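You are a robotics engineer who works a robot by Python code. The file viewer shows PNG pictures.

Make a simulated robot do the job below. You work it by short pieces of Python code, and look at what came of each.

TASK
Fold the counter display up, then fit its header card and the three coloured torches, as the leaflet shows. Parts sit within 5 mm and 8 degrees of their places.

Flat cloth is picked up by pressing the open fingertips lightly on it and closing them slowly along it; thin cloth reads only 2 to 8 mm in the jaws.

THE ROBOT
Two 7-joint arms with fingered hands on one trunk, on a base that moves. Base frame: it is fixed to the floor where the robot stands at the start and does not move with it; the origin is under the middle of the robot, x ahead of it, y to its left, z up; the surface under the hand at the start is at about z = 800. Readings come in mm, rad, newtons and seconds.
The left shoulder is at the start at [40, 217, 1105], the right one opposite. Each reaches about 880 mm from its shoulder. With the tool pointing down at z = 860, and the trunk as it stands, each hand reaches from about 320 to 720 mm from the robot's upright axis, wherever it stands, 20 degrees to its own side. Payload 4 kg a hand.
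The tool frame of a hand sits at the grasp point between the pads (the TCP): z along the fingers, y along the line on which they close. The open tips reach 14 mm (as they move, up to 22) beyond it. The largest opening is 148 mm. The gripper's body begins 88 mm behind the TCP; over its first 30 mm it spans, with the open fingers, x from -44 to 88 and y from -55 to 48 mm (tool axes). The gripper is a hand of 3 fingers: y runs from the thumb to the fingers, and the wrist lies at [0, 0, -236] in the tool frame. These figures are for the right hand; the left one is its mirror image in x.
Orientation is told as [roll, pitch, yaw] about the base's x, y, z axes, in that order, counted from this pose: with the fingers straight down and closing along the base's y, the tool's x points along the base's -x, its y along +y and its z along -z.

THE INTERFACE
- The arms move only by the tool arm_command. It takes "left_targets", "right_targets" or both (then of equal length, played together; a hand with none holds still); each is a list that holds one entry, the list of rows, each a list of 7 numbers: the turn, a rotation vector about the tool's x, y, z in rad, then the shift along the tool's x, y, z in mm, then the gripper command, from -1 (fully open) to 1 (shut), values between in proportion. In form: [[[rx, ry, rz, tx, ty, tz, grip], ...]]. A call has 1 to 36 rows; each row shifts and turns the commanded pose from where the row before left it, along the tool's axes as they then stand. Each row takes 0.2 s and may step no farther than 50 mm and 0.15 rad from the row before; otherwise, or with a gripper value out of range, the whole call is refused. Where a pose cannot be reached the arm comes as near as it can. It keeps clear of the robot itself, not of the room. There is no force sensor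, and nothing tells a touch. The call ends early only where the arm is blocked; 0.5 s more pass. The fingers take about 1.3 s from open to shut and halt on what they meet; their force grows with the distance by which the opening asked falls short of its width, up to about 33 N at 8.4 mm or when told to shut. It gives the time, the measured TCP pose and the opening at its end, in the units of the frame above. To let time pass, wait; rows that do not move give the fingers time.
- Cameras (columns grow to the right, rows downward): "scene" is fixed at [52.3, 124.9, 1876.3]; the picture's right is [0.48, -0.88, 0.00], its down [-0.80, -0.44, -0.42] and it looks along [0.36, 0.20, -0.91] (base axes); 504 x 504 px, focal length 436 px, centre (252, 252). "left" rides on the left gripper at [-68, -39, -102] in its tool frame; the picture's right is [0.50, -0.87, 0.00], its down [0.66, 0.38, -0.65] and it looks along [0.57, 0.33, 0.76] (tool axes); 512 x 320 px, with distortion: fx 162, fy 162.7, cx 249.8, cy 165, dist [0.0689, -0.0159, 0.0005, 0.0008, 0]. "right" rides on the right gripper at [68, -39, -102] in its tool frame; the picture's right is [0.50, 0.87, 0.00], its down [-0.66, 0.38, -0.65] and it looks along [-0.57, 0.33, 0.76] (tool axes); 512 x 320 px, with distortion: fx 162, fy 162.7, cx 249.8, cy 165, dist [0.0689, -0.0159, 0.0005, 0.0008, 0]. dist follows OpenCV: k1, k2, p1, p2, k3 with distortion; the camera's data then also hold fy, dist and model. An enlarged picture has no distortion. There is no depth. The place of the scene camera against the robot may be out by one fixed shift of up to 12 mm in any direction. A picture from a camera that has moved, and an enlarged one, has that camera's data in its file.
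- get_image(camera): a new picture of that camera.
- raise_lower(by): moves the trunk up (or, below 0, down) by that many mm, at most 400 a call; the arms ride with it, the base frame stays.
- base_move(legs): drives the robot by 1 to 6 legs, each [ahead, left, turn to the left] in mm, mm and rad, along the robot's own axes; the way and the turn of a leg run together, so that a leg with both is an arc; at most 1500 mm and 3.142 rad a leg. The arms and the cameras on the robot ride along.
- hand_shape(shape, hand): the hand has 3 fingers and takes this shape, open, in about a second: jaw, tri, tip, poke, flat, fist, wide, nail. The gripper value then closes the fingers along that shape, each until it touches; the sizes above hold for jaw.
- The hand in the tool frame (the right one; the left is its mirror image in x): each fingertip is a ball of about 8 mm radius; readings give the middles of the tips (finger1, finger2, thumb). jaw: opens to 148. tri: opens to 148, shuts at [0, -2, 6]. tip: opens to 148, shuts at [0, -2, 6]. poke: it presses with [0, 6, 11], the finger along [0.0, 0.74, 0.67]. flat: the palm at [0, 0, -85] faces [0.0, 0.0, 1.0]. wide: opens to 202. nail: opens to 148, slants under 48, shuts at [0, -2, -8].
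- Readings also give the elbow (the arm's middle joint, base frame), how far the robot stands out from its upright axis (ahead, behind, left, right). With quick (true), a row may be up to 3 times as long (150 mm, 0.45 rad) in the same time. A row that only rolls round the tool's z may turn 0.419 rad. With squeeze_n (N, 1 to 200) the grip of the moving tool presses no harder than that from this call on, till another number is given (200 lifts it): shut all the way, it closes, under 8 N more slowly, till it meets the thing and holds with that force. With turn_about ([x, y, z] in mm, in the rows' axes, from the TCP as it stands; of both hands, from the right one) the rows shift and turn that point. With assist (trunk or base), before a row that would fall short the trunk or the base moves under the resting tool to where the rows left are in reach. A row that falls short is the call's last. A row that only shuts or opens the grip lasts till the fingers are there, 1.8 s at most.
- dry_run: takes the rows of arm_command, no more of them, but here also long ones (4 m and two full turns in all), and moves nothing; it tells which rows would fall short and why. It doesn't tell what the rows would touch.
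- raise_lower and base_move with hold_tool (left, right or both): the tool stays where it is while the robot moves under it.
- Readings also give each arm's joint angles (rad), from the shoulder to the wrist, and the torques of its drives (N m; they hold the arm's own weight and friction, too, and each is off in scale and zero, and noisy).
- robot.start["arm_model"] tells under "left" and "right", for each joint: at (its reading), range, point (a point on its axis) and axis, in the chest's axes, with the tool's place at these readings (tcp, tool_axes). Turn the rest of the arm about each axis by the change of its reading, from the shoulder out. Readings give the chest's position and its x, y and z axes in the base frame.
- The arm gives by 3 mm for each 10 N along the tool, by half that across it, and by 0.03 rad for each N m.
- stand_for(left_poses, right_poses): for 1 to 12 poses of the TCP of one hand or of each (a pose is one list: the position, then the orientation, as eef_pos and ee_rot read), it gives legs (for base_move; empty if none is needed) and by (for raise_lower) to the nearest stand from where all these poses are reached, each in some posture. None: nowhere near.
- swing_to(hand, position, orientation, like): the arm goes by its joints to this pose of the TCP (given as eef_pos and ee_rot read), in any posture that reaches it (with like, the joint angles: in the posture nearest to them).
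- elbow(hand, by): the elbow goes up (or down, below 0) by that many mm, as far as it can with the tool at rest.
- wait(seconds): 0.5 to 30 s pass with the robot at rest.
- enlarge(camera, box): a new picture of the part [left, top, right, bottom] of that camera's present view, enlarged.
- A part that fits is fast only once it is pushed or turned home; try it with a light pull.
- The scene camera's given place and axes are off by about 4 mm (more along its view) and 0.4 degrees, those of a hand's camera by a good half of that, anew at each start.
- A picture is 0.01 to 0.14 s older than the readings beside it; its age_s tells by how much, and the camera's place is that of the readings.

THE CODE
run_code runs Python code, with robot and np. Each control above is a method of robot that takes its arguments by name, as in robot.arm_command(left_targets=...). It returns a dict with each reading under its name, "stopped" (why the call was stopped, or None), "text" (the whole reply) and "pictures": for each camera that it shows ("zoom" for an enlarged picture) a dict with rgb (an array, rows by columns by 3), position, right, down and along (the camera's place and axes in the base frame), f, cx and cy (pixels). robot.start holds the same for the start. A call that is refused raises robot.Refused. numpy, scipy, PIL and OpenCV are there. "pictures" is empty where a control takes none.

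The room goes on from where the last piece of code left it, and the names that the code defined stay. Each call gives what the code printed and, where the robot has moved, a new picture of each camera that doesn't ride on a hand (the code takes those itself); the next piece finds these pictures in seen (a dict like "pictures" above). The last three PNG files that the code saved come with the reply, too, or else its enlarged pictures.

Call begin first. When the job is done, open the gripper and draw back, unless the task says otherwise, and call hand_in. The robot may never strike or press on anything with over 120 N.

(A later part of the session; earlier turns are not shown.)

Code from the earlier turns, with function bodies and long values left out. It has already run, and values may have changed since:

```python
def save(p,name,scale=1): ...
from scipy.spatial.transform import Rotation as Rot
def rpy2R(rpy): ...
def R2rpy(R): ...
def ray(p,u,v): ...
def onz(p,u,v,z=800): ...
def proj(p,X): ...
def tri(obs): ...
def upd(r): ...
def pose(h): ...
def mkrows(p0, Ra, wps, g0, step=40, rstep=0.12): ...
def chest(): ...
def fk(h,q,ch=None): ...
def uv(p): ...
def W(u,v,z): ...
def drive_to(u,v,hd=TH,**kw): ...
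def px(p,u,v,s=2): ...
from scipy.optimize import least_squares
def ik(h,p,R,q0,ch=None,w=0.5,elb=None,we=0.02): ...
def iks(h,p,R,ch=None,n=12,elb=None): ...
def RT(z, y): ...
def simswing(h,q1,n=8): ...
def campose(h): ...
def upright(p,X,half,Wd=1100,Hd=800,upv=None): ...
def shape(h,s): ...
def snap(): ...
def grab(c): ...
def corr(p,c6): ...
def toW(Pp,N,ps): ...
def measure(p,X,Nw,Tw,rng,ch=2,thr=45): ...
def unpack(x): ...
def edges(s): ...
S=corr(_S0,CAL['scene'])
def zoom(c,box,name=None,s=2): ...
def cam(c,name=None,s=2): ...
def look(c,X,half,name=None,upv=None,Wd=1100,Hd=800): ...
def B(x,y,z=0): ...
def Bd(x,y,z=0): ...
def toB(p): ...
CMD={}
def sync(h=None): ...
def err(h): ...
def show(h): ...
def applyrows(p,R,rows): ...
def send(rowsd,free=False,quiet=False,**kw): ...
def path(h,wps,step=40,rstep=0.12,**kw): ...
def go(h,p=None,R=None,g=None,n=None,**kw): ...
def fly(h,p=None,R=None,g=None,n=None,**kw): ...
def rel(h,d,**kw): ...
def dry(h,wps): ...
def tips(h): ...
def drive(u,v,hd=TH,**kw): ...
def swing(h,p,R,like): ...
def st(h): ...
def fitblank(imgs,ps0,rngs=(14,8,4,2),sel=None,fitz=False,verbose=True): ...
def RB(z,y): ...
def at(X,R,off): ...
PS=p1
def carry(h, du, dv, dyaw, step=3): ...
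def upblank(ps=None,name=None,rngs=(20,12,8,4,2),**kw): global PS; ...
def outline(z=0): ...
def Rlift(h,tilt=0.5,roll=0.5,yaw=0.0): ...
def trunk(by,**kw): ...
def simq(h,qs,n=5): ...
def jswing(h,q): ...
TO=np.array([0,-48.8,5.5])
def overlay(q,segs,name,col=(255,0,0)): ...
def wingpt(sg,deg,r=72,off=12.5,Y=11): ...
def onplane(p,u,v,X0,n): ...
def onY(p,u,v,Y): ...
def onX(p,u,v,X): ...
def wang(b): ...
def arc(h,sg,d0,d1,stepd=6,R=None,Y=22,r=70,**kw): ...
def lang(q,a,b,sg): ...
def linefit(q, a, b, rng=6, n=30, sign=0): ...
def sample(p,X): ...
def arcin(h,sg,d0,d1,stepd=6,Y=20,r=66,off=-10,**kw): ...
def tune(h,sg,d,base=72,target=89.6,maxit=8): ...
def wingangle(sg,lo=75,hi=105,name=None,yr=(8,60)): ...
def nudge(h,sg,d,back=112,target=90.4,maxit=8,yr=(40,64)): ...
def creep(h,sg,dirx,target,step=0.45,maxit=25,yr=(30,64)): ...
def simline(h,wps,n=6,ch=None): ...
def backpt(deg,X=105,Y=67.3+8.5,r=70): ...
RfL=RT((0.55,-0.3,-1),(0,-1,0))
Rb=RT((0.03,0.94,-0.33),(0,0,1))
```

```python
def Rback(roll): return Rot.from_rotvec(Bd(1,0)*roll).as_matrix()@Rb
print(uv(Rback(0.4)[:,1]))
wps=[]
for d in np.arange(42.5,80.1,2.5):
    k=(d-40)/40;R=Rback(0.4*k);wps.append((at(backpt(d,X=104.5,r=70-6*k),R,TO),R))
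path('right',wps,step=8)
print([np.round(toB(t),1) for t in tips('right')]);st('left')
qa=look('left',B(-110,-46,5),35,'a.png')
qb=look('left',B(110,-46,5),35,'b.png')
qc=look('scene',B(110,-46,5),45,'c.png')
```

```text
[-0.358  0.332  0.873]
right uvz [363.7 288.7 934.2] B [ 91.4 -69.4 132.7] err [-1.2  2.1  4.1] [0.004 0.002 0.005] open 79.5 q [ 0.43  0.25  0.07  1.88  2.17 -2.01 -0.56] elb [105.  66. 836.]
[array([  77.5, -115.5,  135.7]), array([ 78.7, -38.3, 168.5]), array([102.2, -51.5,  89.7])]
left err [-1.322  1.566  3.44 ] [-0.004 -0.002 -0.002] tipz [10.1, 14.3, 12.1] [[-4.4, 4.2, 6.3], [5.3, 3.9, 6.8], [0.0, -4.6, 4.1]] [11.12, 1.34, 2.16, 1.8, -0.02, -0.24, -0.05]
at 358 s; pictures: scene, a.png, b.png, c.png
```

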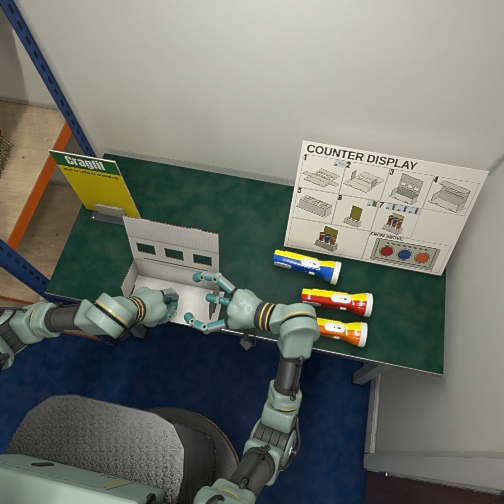

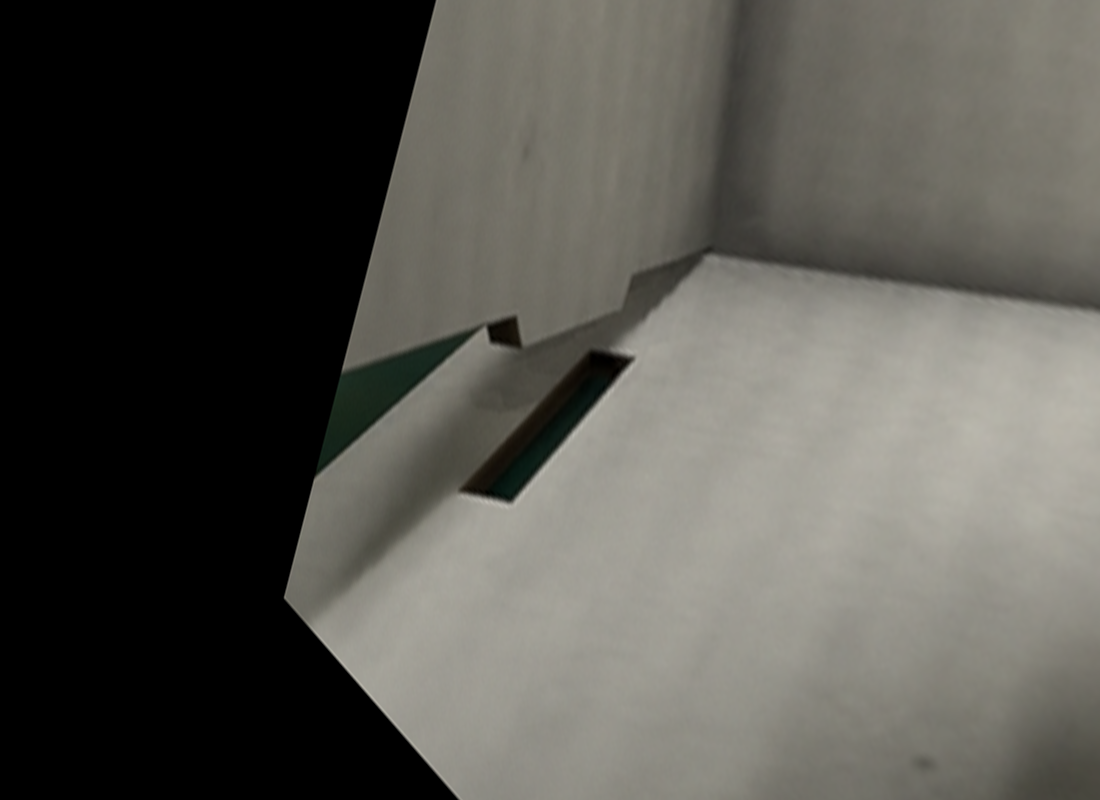

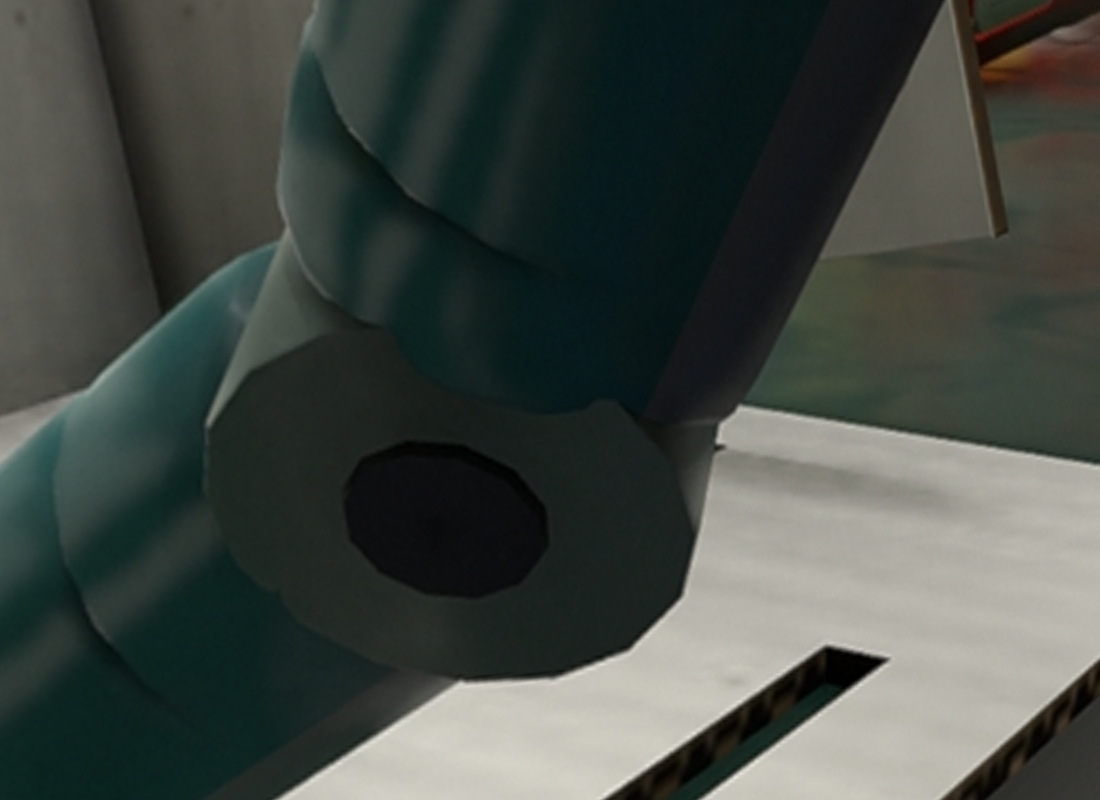

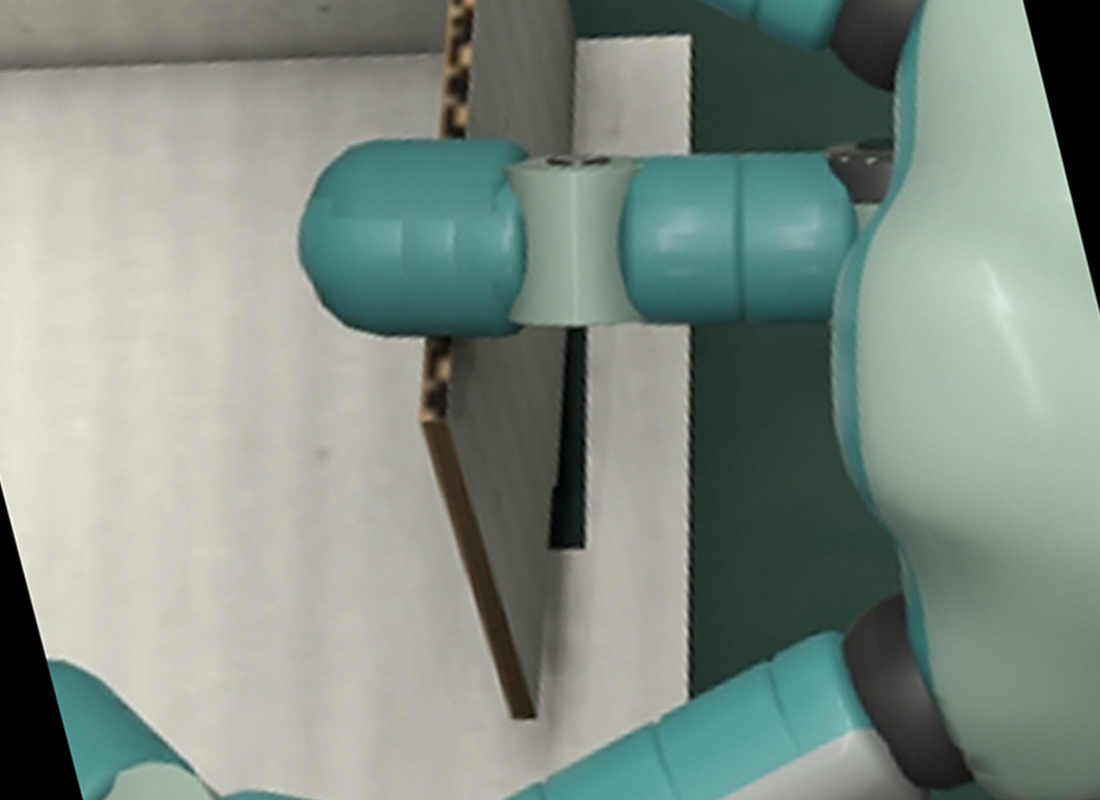

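```python
HT=1.4
def rx(d): a=np.radians(d);return np.array([[1,0,0],[0,np.cos(a),-np.sin(a)],[0,np.sin(a),np.cos(a)]])
def ry(d): a=np.radians(d);return np.array([[np.cos(a),0,np.sin(a)],[0,1,0],[-np.sin(a),0,np.cos(a)]])
ANG=dict(back=80,L=90.5,R=90,deck=0,front=0); GEO=dict(y0=-0.7,y1=68.2,y2=159.7)
def MP(part,x,y,t=0,A=None):
    # flat coordinates (x,y), t: 0 = inner face, -2.8 = outer face -> B coordinates
    A={**ANG,**(A or {})};p=np.array([x,y,t],float)
    def hinge(p,o,R): o=np.array(o,float);return o+R@(p-o)
    if part=='front': p=hinge(p,(0,GEO['y2'],-HT),rx(A['front']))
    if part in('front','deck'): p=hinge(p,(0,GEO['y1'],-HT),rx(A['deck']))
    if part=='L': p=hinge(p,(-110.5,0,-HT),ry(A['L']))
    if part=='R': p=hinge(p,(110.5,0,-HT),ry(-A['R']))
    if part!='floor': p=hinge(p,(0,GEO['y0'],-HT),rx(A['back']))
    return p
def MW(*a,**k): return B(*MP(*a,**k))
def polys(A=None,t=0):
    Pl=[('floor',[(-124.6,-1.7),(-124.6,-105.7),(124.6,-105.7),(124.6,-1.7)],0)]
    for g,n in((1,'R'),(-1,'L')):
        Pl.append((n,[(g*111.5,0.7),(g*142.3,0.7),(g*143.5,-2),(g*168,-2),(g*169.5,0.7),(g*199,0.7),(g*199,67.2),(g*111.5,67.2)],0))
        Pl.append(('floor',[(g*108.3,-31.4),(g*112.6,-31.4),(g*112.6,-61.1),(g*108.3,-61.1)],1))
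        Pl.append(('floor',[(g*45.3,-89.3),(g*74.9,-89.3),(g*74.9,-93.7),(g*45.3,-93.7)],1))
    Pl.append(('deck',[(-110.4,68.2),(-110.4,159.7),(110.4,159.7),(110.4,68.2)],1))
    for c in(-70.2,0,70.2): Pl.append(('deck',[(c-22.6,103.9),(c+22.6,103.9),(c+22.6,140.3),(c-22.6,140.3)],1))
    Pl.append(('deck',[(-81.5,80.3),(81.5,80.3),(81.5,84),(-81.5,84)],1))
    Pl.append(('front',[(-110.4,159.7),(-110.4,227.7),(-74,227.7),(-72.5,230.4),(-47.5,230.4),(-46,227.7),(46,227.7),(47.5,230.4),(72.5,230.4),(74,227.7),(110.4,227.7),(110.4,159.7)],0))
    segs=[]
    for n,pts,cl in Pl:
        w=[MW(n,*p,0 if n=='floor' else t,A) for p in pts]; segs+=list(zip(w,w[1:]+(w[:1] if cl else [])))
    return segs
def fitang(obs,names,verbose=True):
    # obs: (q,part,x,y,t,u,v)
    def f(x):
        A=dict(zip(names,x)); return np.concatenate([proj(q,MW(pt,X,Y,t,A))[0]-[u,v] for q,pt,X,Y,t,u,v in obs])
    s=least_squares(f,[ANG[n] for n in names]);ANG.update(zip(names,map(float,s.x)))
    if verbose: print({k:round(v,2) for k,v in ANG.items()},np.round(s.fun,1))
print([toB(onz(qc,*a,PS[2])) for a in [(691,35),(549,548),(585,548)]])
fitang([(qc,'R',199,0.7,-2.8,537,717),(qc,'R',199,67.2,-2.8,446,421),(qc,'R',199,67.2,0,421,421)],['back','R'])
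overlay(qc,polys(),'c.png'); overlay(qa,polys(),'a.png')
st('right')
```

```text
[array([125.407,  -2.054,   0.   ]), array([109.242, -61.94 ,   0.   ]), array([113.338, -62.089,   0.   ])]
{'back': 76.43, 'L': 90.5, 'R': 90.4, 'deck': 0, 'front': 0} [ 1.6 -2.4 -0.   0.  -1.5  0.9]
right err [-1.178  2.121  4.126] [0.004 0.002 0.005] tipz [135.7, 168.5, 89.7] [[41.7, 23.7, 5.4], [-42.2, 24.3, 6.2], [-0.1, -47.5, 5.0]] [9.32, 4.44, 1.49, 2.51, -0.46, -0.28, 0.02]
at 358 s; pictures: c.png, a.png
```

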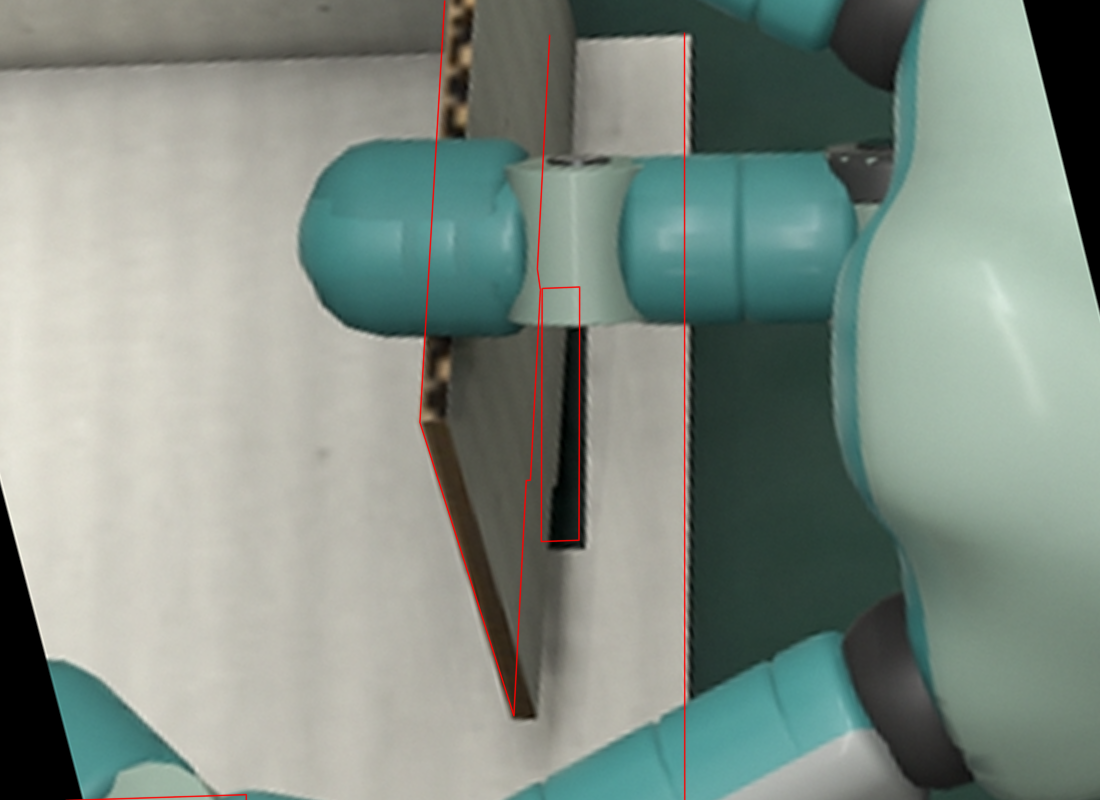

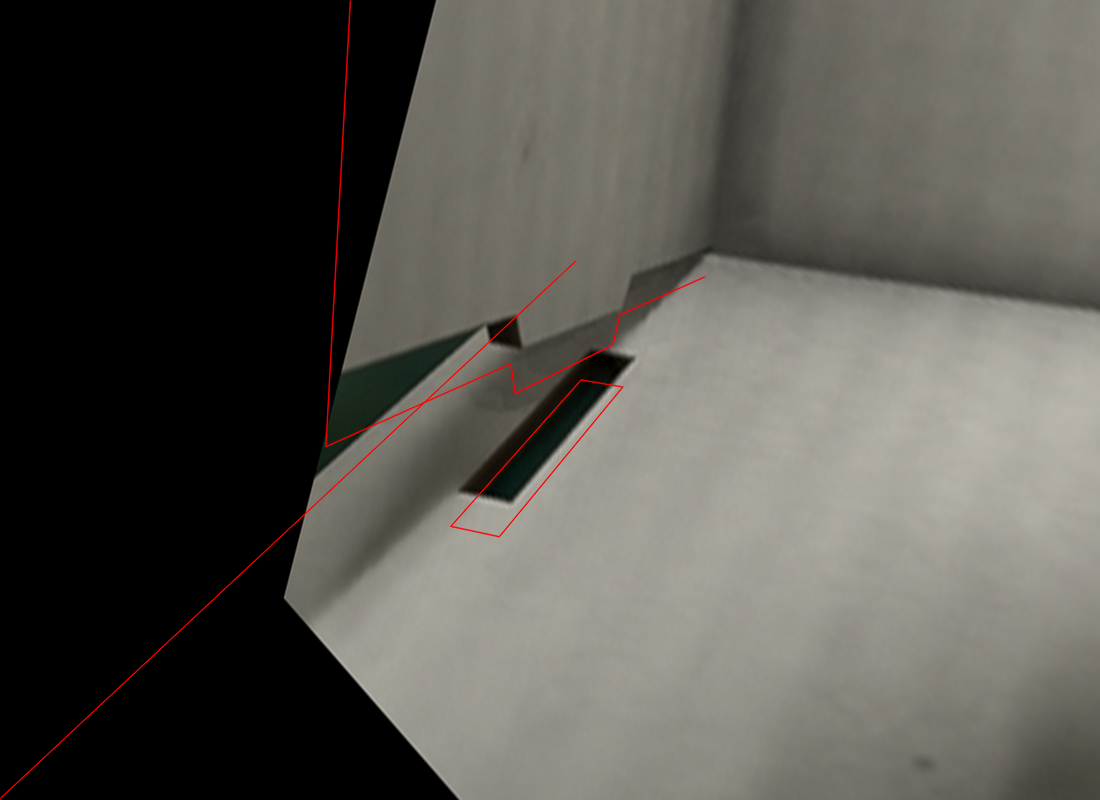

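```python
def upfloor(rngs=(5,3,2),name=None):
    global PS
    c=proj(S,B(0,-50))[0]
    z=zoom('scene',np.round([c[0]-62,c[1]-62,c[0]+62,c[1]+62]),name)
    p1=fitblank([z],PS,rngs=rngs,sel=lambda P:(P[:,1]<0));print('floor vs before',np.round(toB(p1[:3]),1),round(p1[3]-PS[3],4));PS=p1
    return z
upfloor()
R=Rback(0.4)
path('right',[(at(backpt(d,X=105+(d-80)*0.1,r=63),R,TO),R) for d in (82,84,86,87)],step=3)
st('right');st('left')
upfloor()
qa=look('left',B(-110,-46,5),30,'a.png')
qc=look('scene',B(110,-46,20),45,'c.png')
qd=look('scene',B(-110,-40,30),50,'b.png')
```

```text
blank [433.1 379.3 801.5] yaw-TH -0.0072 n 19 med 0.03
floor vs before [ 0.6 -0.3  0. ] -0.0039
right uvz [354.3 286.5 926.8] B [ 93.4 -78.2 125.3] err [-0.8  1.4  3.5] [0.006 0.002 0.005] open 81.4 q [ 0.39  0.26  0.07  1.91  2.18 -2.01 -0.57] elb [ 93.  66. 832.]
right err [-0.821  1.354  3.511] [0.006 0.002 0.005] tipz [128.3, 161.1, 80.3] [[41.7, 23.7, 5.4], [-42.2, 24.3, 6.2], [0.2, -49.4, 5.9]] [9.24, 5.27, 1.96, 2.92, -0.32, -0.05, -0.04]
left err [-1.226  1.538  3.44 ] [-0.004 -0.002 -0.002] tipz [10.1, 14.3, 12.1] [[-4.4, 4.2, 6.3], [5.3, 3.9, 6.8], [0.0, -4.6, 4.1]] [11.39, 1.75, 2.08, 2.18, 0.08, -0.27, -0.01]
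blank [433.3 379.3 801.5] yaw-TH -0.0067 n 16 med 0.09
floor vs before [-0.   0.1  0. ] 0.0005
at 360 s; pictures: scene, a.png, c.png, b.png
```

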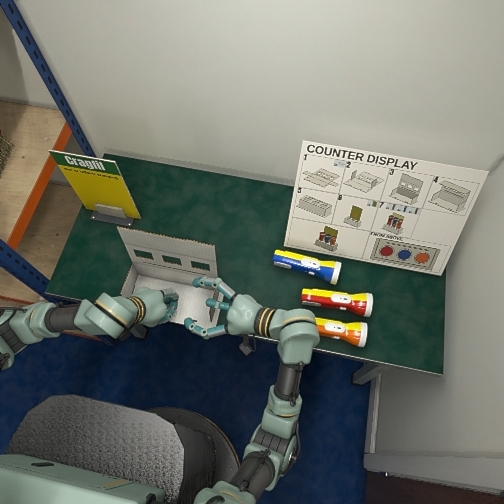

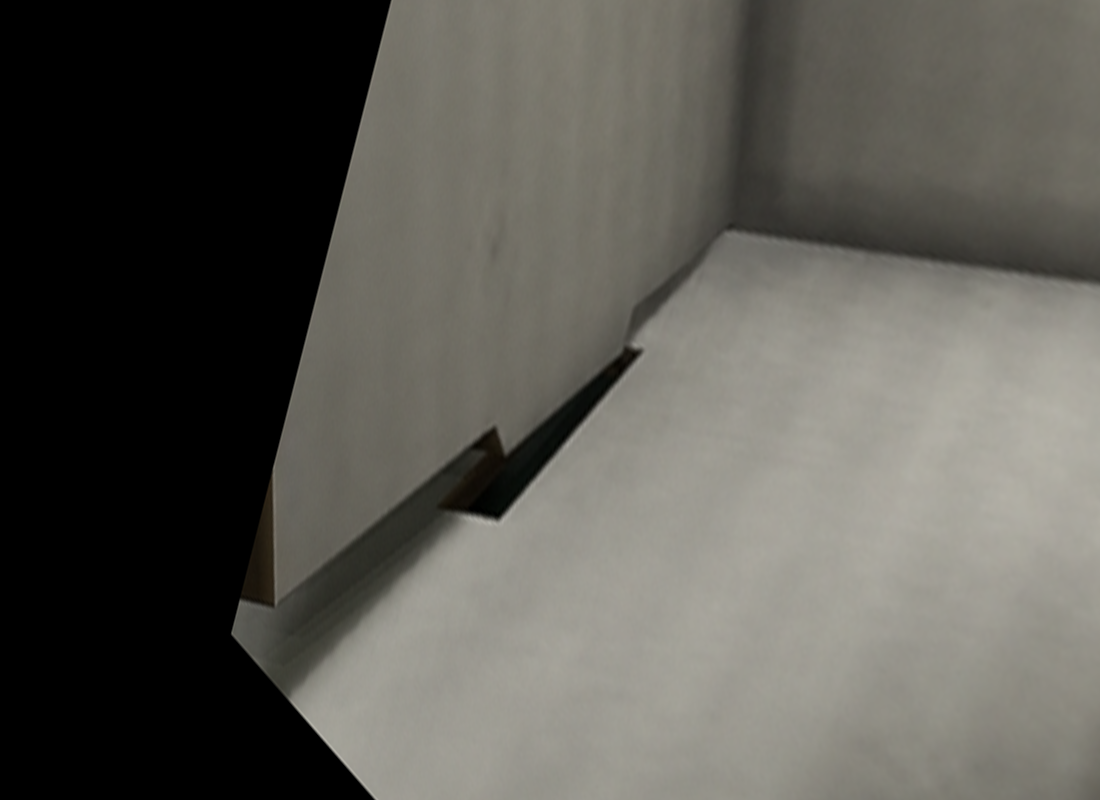

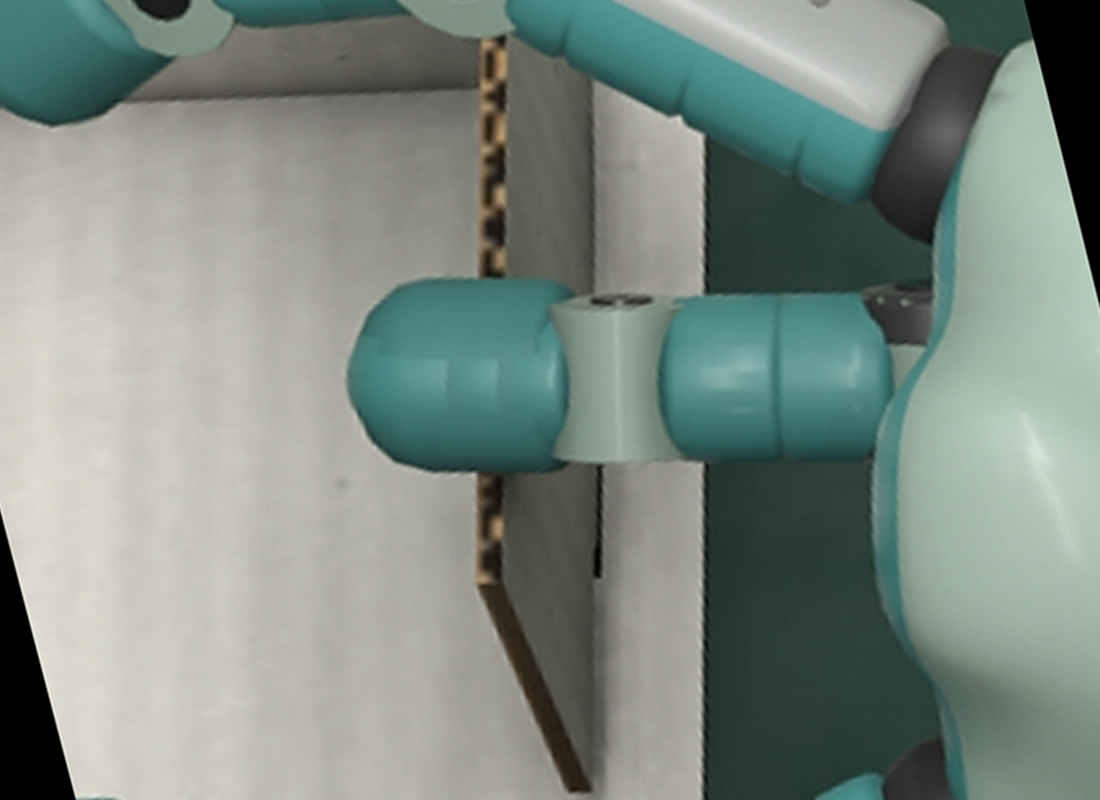

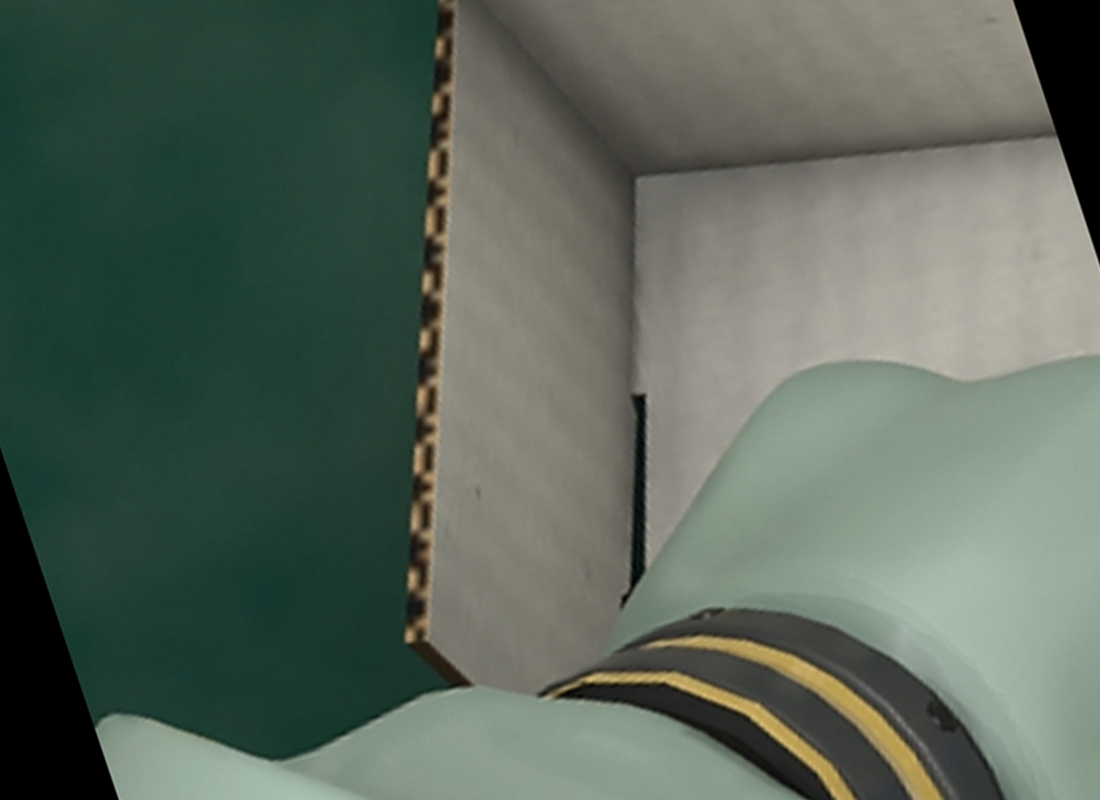

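```python
fitang([(qc,'R',199,0.7,-2.8,591,791),(qc,'R',199,67.2,-2.8,501,582),(qc,'R',199,67.2,0,477,582),(qd,'L',199,67.2,0,428,641),(qd,'L',199,67.2,-2.8,404,641)],['back','R','L'])
rel('right',Bd(-0.3,-3,-4.5),step=1.5);st('right');st('left')
qa=look('left',B(-110,-46,5),30,'a.png')
qc=look('scene',B(110,-46,20),50,'c.png')
```

```text
{'back': 11.98, 'L': 115.91, 'R': 88.84, 'deck': 0, 'front': 0} [  -97.8  -813.4   -22.9 -1220.    -24.8 -1218.8   -38.4  -685.5   -31.5
  -684.6]
right uvz [349.5 286.4 923.7] B [ 93.5 -83.2 122.2] err [-2.7  0.9  4.9] [-0.001 -0.002 -0.004] open 80.9 q [ 0.38  0.25  0.08  1.92  2.16 -2.   -0.57] elb [ 88.  68. 831.]
right err [-2.66   0.917  4.911] [-0.001 -0.002 -0.004] tipz [124.9, 158.0, 77.3] [[41.7, 23.7, 5.4], [-42.2, 24.3, 6.2], [0.2, -49.4, 5.9]] [8.97, 4.57, 2.23, 2.66, -0.67, -0.16, -0.05]
left err [-1.226  1.538  3.44 ] [-0.004 -0.002 -0.002] tipz [10.1, 14.3, 12.1] [[-4.4, 4.2, 6.3], [5.3, 3.9, 6.8], [0.0, -4.6, 4.1]] [11.01, 1.33, 1.74, 2.06, 0.02, -0.24, -0.05]
at 361 s; pictures: scene, a.png, c.png
```

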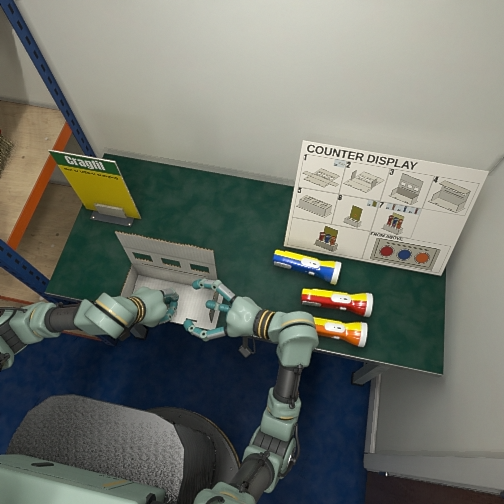

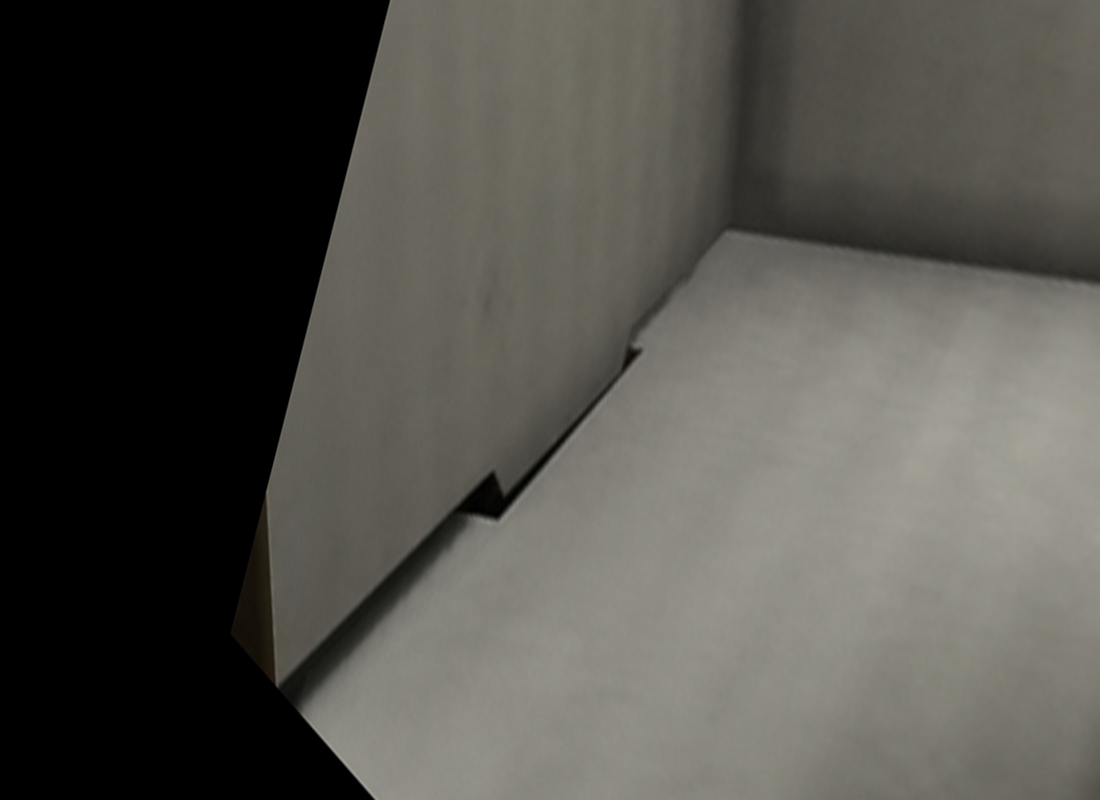

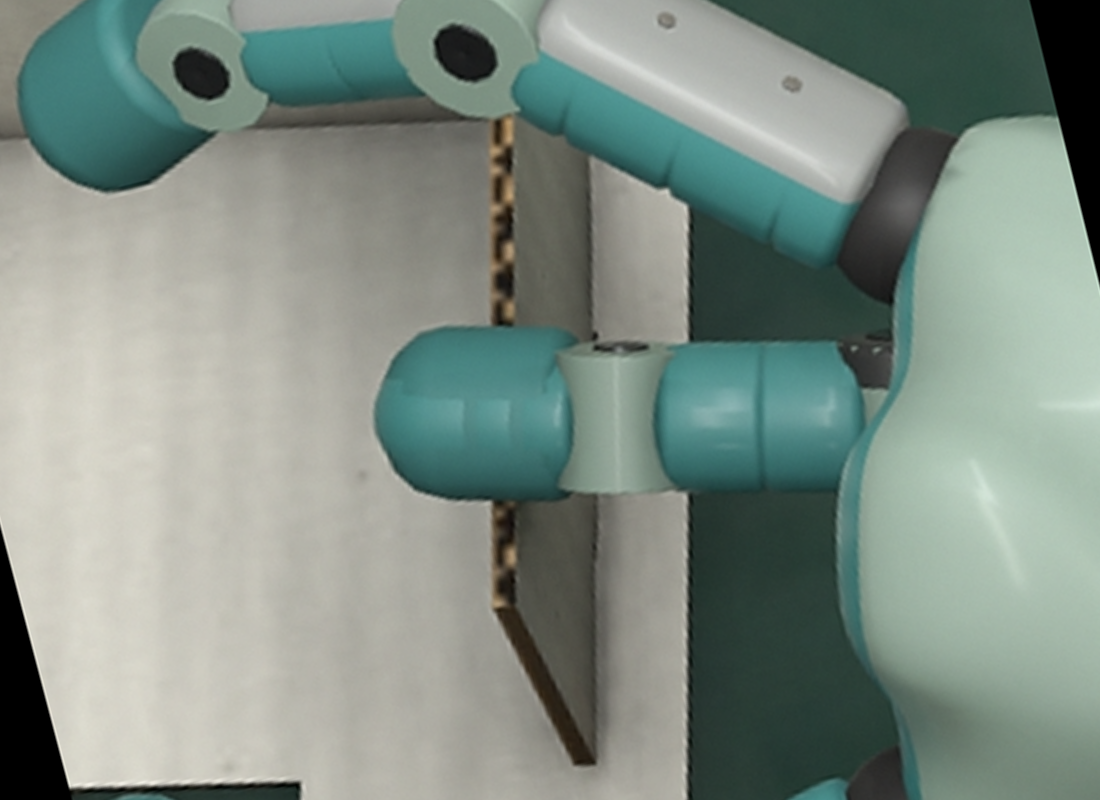

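```python
ANG.update(back=87,L=90.3,R=90)
upfloor()
qd=look('scene',B(-110,-40,30),50,'b.png')
fitang([(qc,'R',199,0.7,-2.8,596,764),(qc,'R',199,0.7,0,574,764),(qc,'R',199,67.2,-2.8,515,607),(qc,'R',199,67.2,0,493,608)],['back','R'])
overlay(qc,polys(t=-2.8),'c.png');overlay(qd,polys(),'b.png')
qb=look('left',B(110,-75,5),25,'a.png')
```

```text
blank [433.3 379.3 801.5] yaw-TH -0.007 n 21 med 0.13
floor vs before [0.1 0.1 0. ] -0.0003
{'back': 87.38, 'L': 90.3, 'R': 88.76, 'deck': 0, 'front': 0} [ 0.7 -1.3  0.6 -0.2  0.1  0.1 -1.3  0.3]
at 361 s; pictures: c.png, b.png, a.png
```

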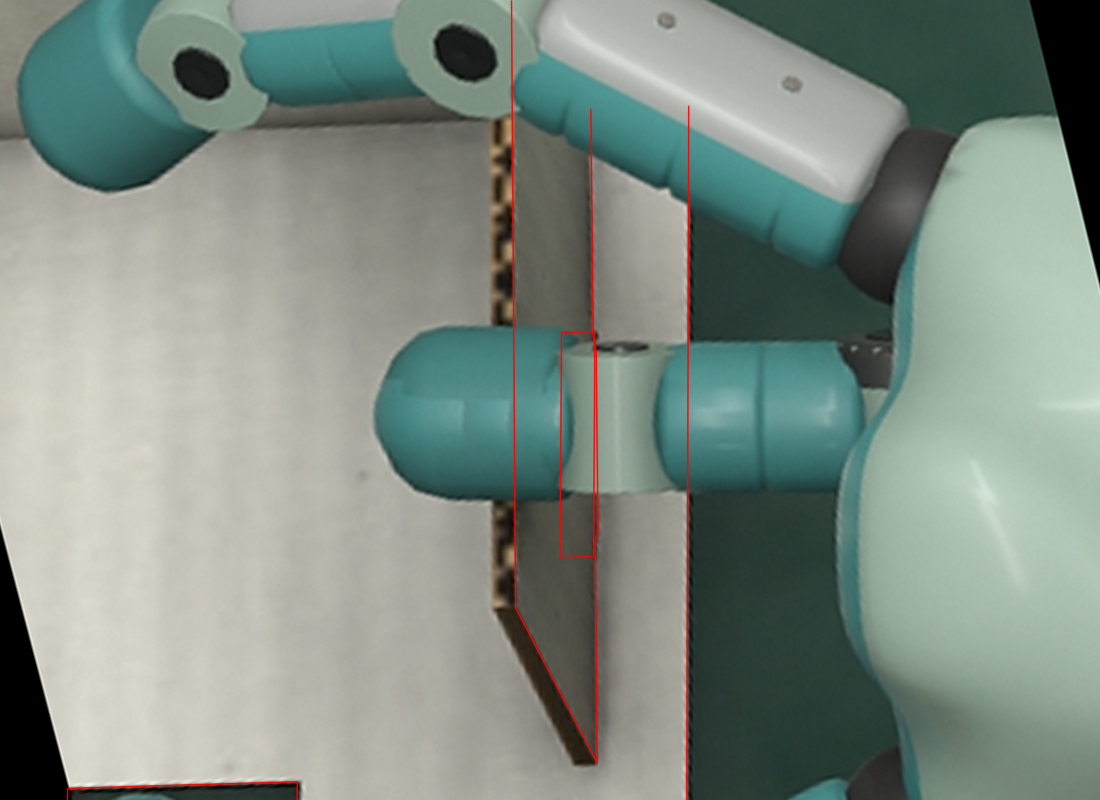

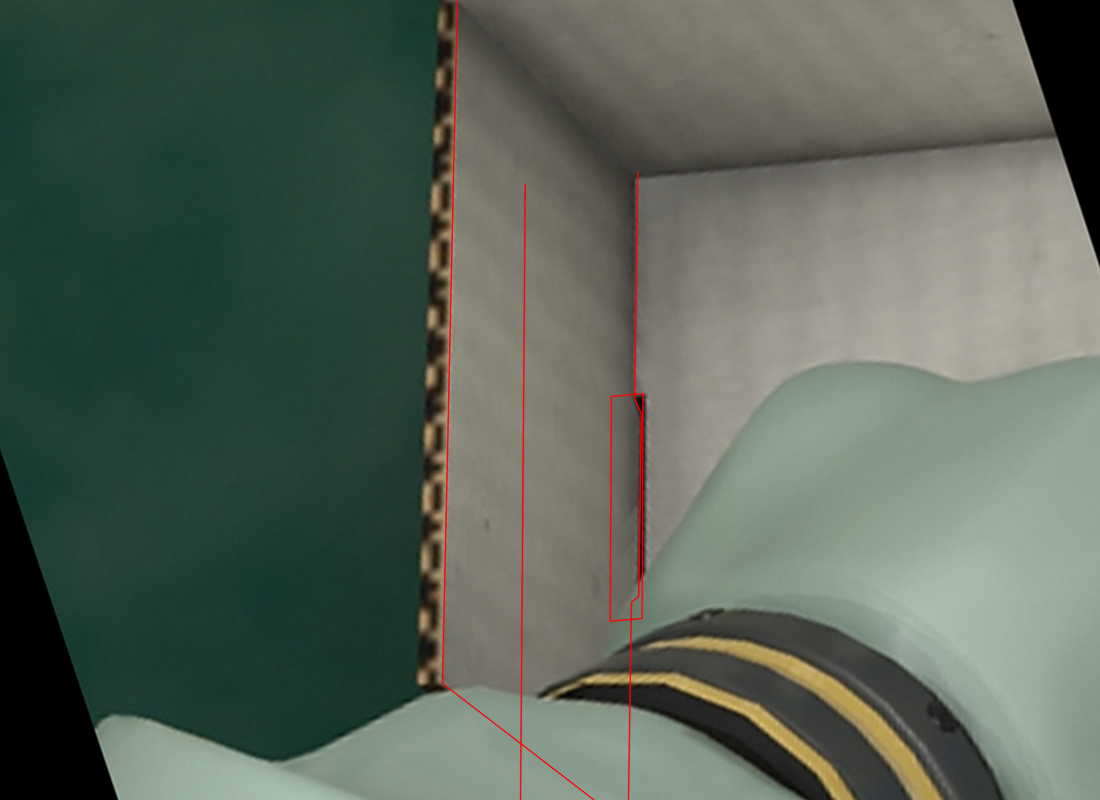

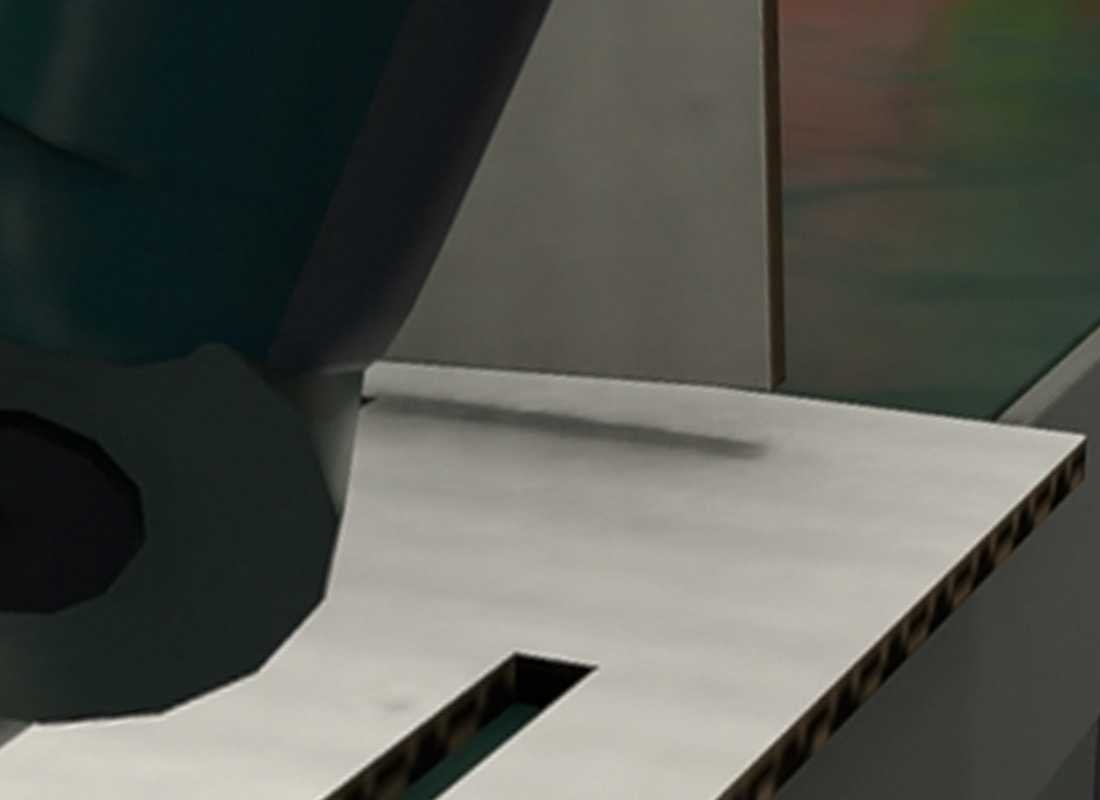

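```python
rel('right',Bd(-1.4,0,0),step=0.7,quiet=True)
rel('right',Bd(0,-1.5,-4),step=1.5);st('right');st('left')
qa=look('left',B(-110,-46,5),30,'a.png')
qc=look('scene',B(110,-46,20),50,'c.png')
qb=look('left',B(110,-75,5),25,'b.png')
```

```text
right uvz [349.4 286.9 919.4] B [ 92.9 -83.3 117.9] err [-1.2  0.   4.6] [-0.003 -0.007 -0.004] open 79.4 q [ 0.37  0.25  0.08  1.93  2.15 -2.   -0.59] elb [ 84.  68. 831.]
right err [-1.218  0.043  4.611] [-0.003 -0.007 -0.004] tipz [120.4, 153.9, 76.2] [[41.7, 23.7, 5.4], [-42.2, 24.3, 6.2], [0.0, -46.1, 5.6]] [6.23, 3.58, -0.28, 2.34, -0.31, -0.7, 0.22]
left err [-1.255  1.442  3.44 ] [-0.002 -0.002 -0.001] tipz [10.1, 14.3, 12.1] [[-4.4, 4.2, 6.3], [5.3, 3.9, 6.8], [0.0, -4.6, 4.1]] [11.27, 1.54, 1.97, 2.11, -0.06, -0.13, -0.02]
at 363 s; pictures: scene, a.png, c.png, b.png
```

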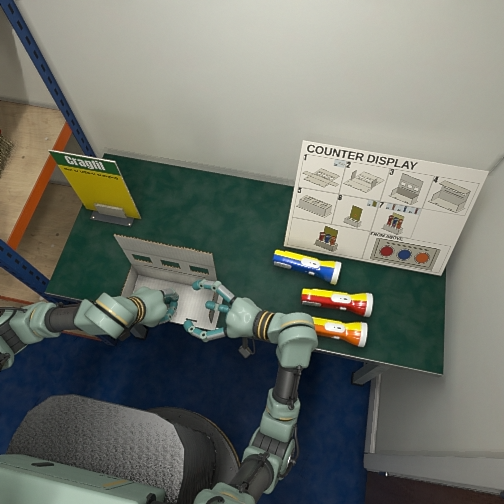

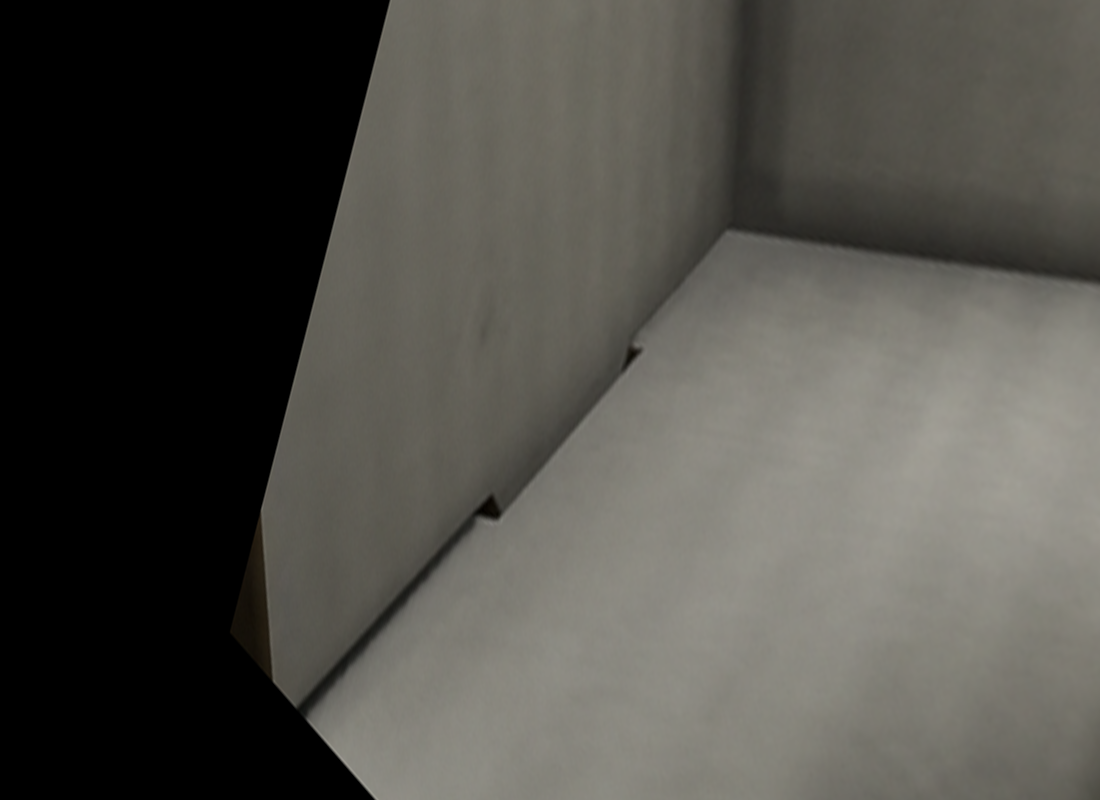

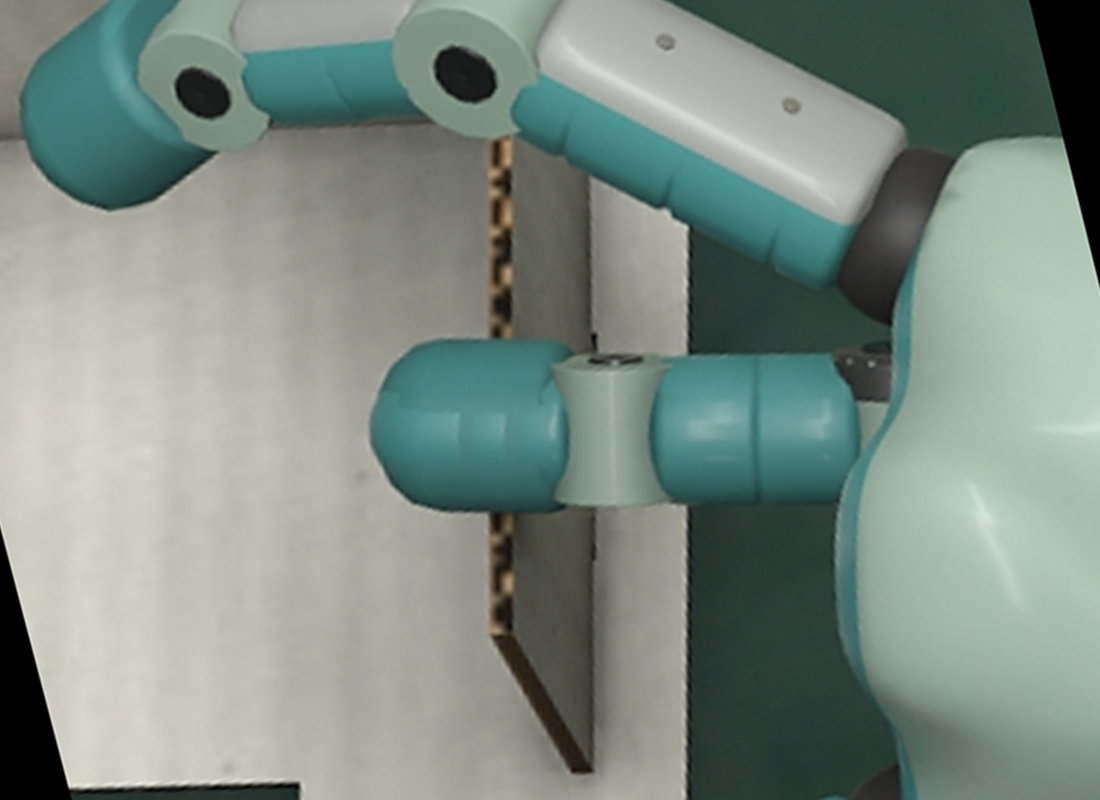

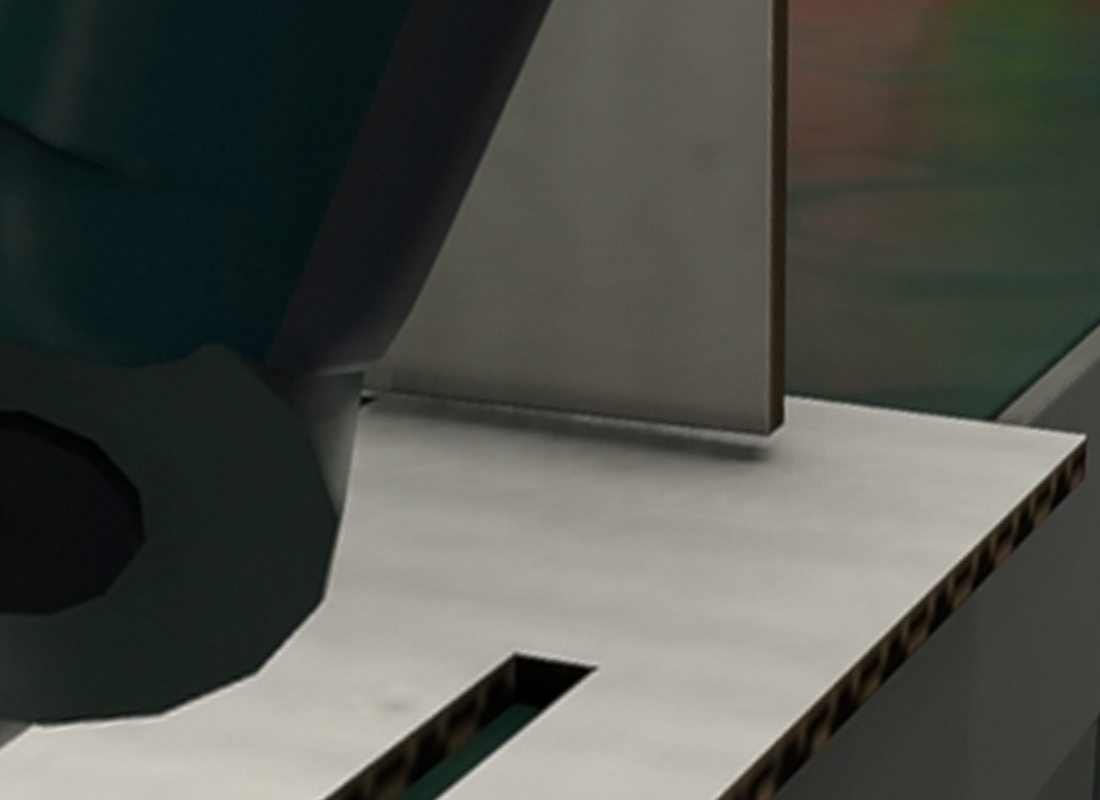

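```python
fitang([(qc,'R',199,0.7,-2.8,593,772),(qc,'R',199,0.7,0,571,772),(qc,'R',199,67.2,-2.8,513,633),(qc,'R',199,67.2,0,491,633)],['back','R'])
for i in range(2):
    rel('right',Bd(-0.2,0,-2),step=1,quiet=True);st('right')
qa=look('left',B(-110,-46,5),30,'a.png')
qc=look('scene',B(110,-46,20),50,'c.png')
qb=look('left',B(110,-75,5),25,'b.png')
```

```text
{'back': 89.29, 'L': 90.3, 'R': 89.22, 'deck': 0, 'front': 0} [ 1.2 -2.2  1.2 -1.3 -0.5 -0.1 -1.9  1. ]
right err [ 0.073 -0.023  6.011] [-0.004 -0.009 -0.002] tipz [119.7, 153.3, 74.2] [[41.7, 23.7, 5.4], [-42.2, 24.3, 6.2], [0.0, -47.9, 5.2]] [6.25, 3.63, -0.29, 1.7, -0.75, -0.83, 0.21]
right err [-1.048 -0.826  7.011] [-0.002 -0.005 -0.003] tipz [118.9, 152.2, 75.4] [[41.7, 23.7, 5.4], [-42.2, 24.3, 6.2], [-0.3, -45.7, 4.3]] [6.66, 4.59, -0.32, 0.76, -1.62, -1.21, 0.16]
at 365 s; pictures: scene, a.png, c.png, b.png
```

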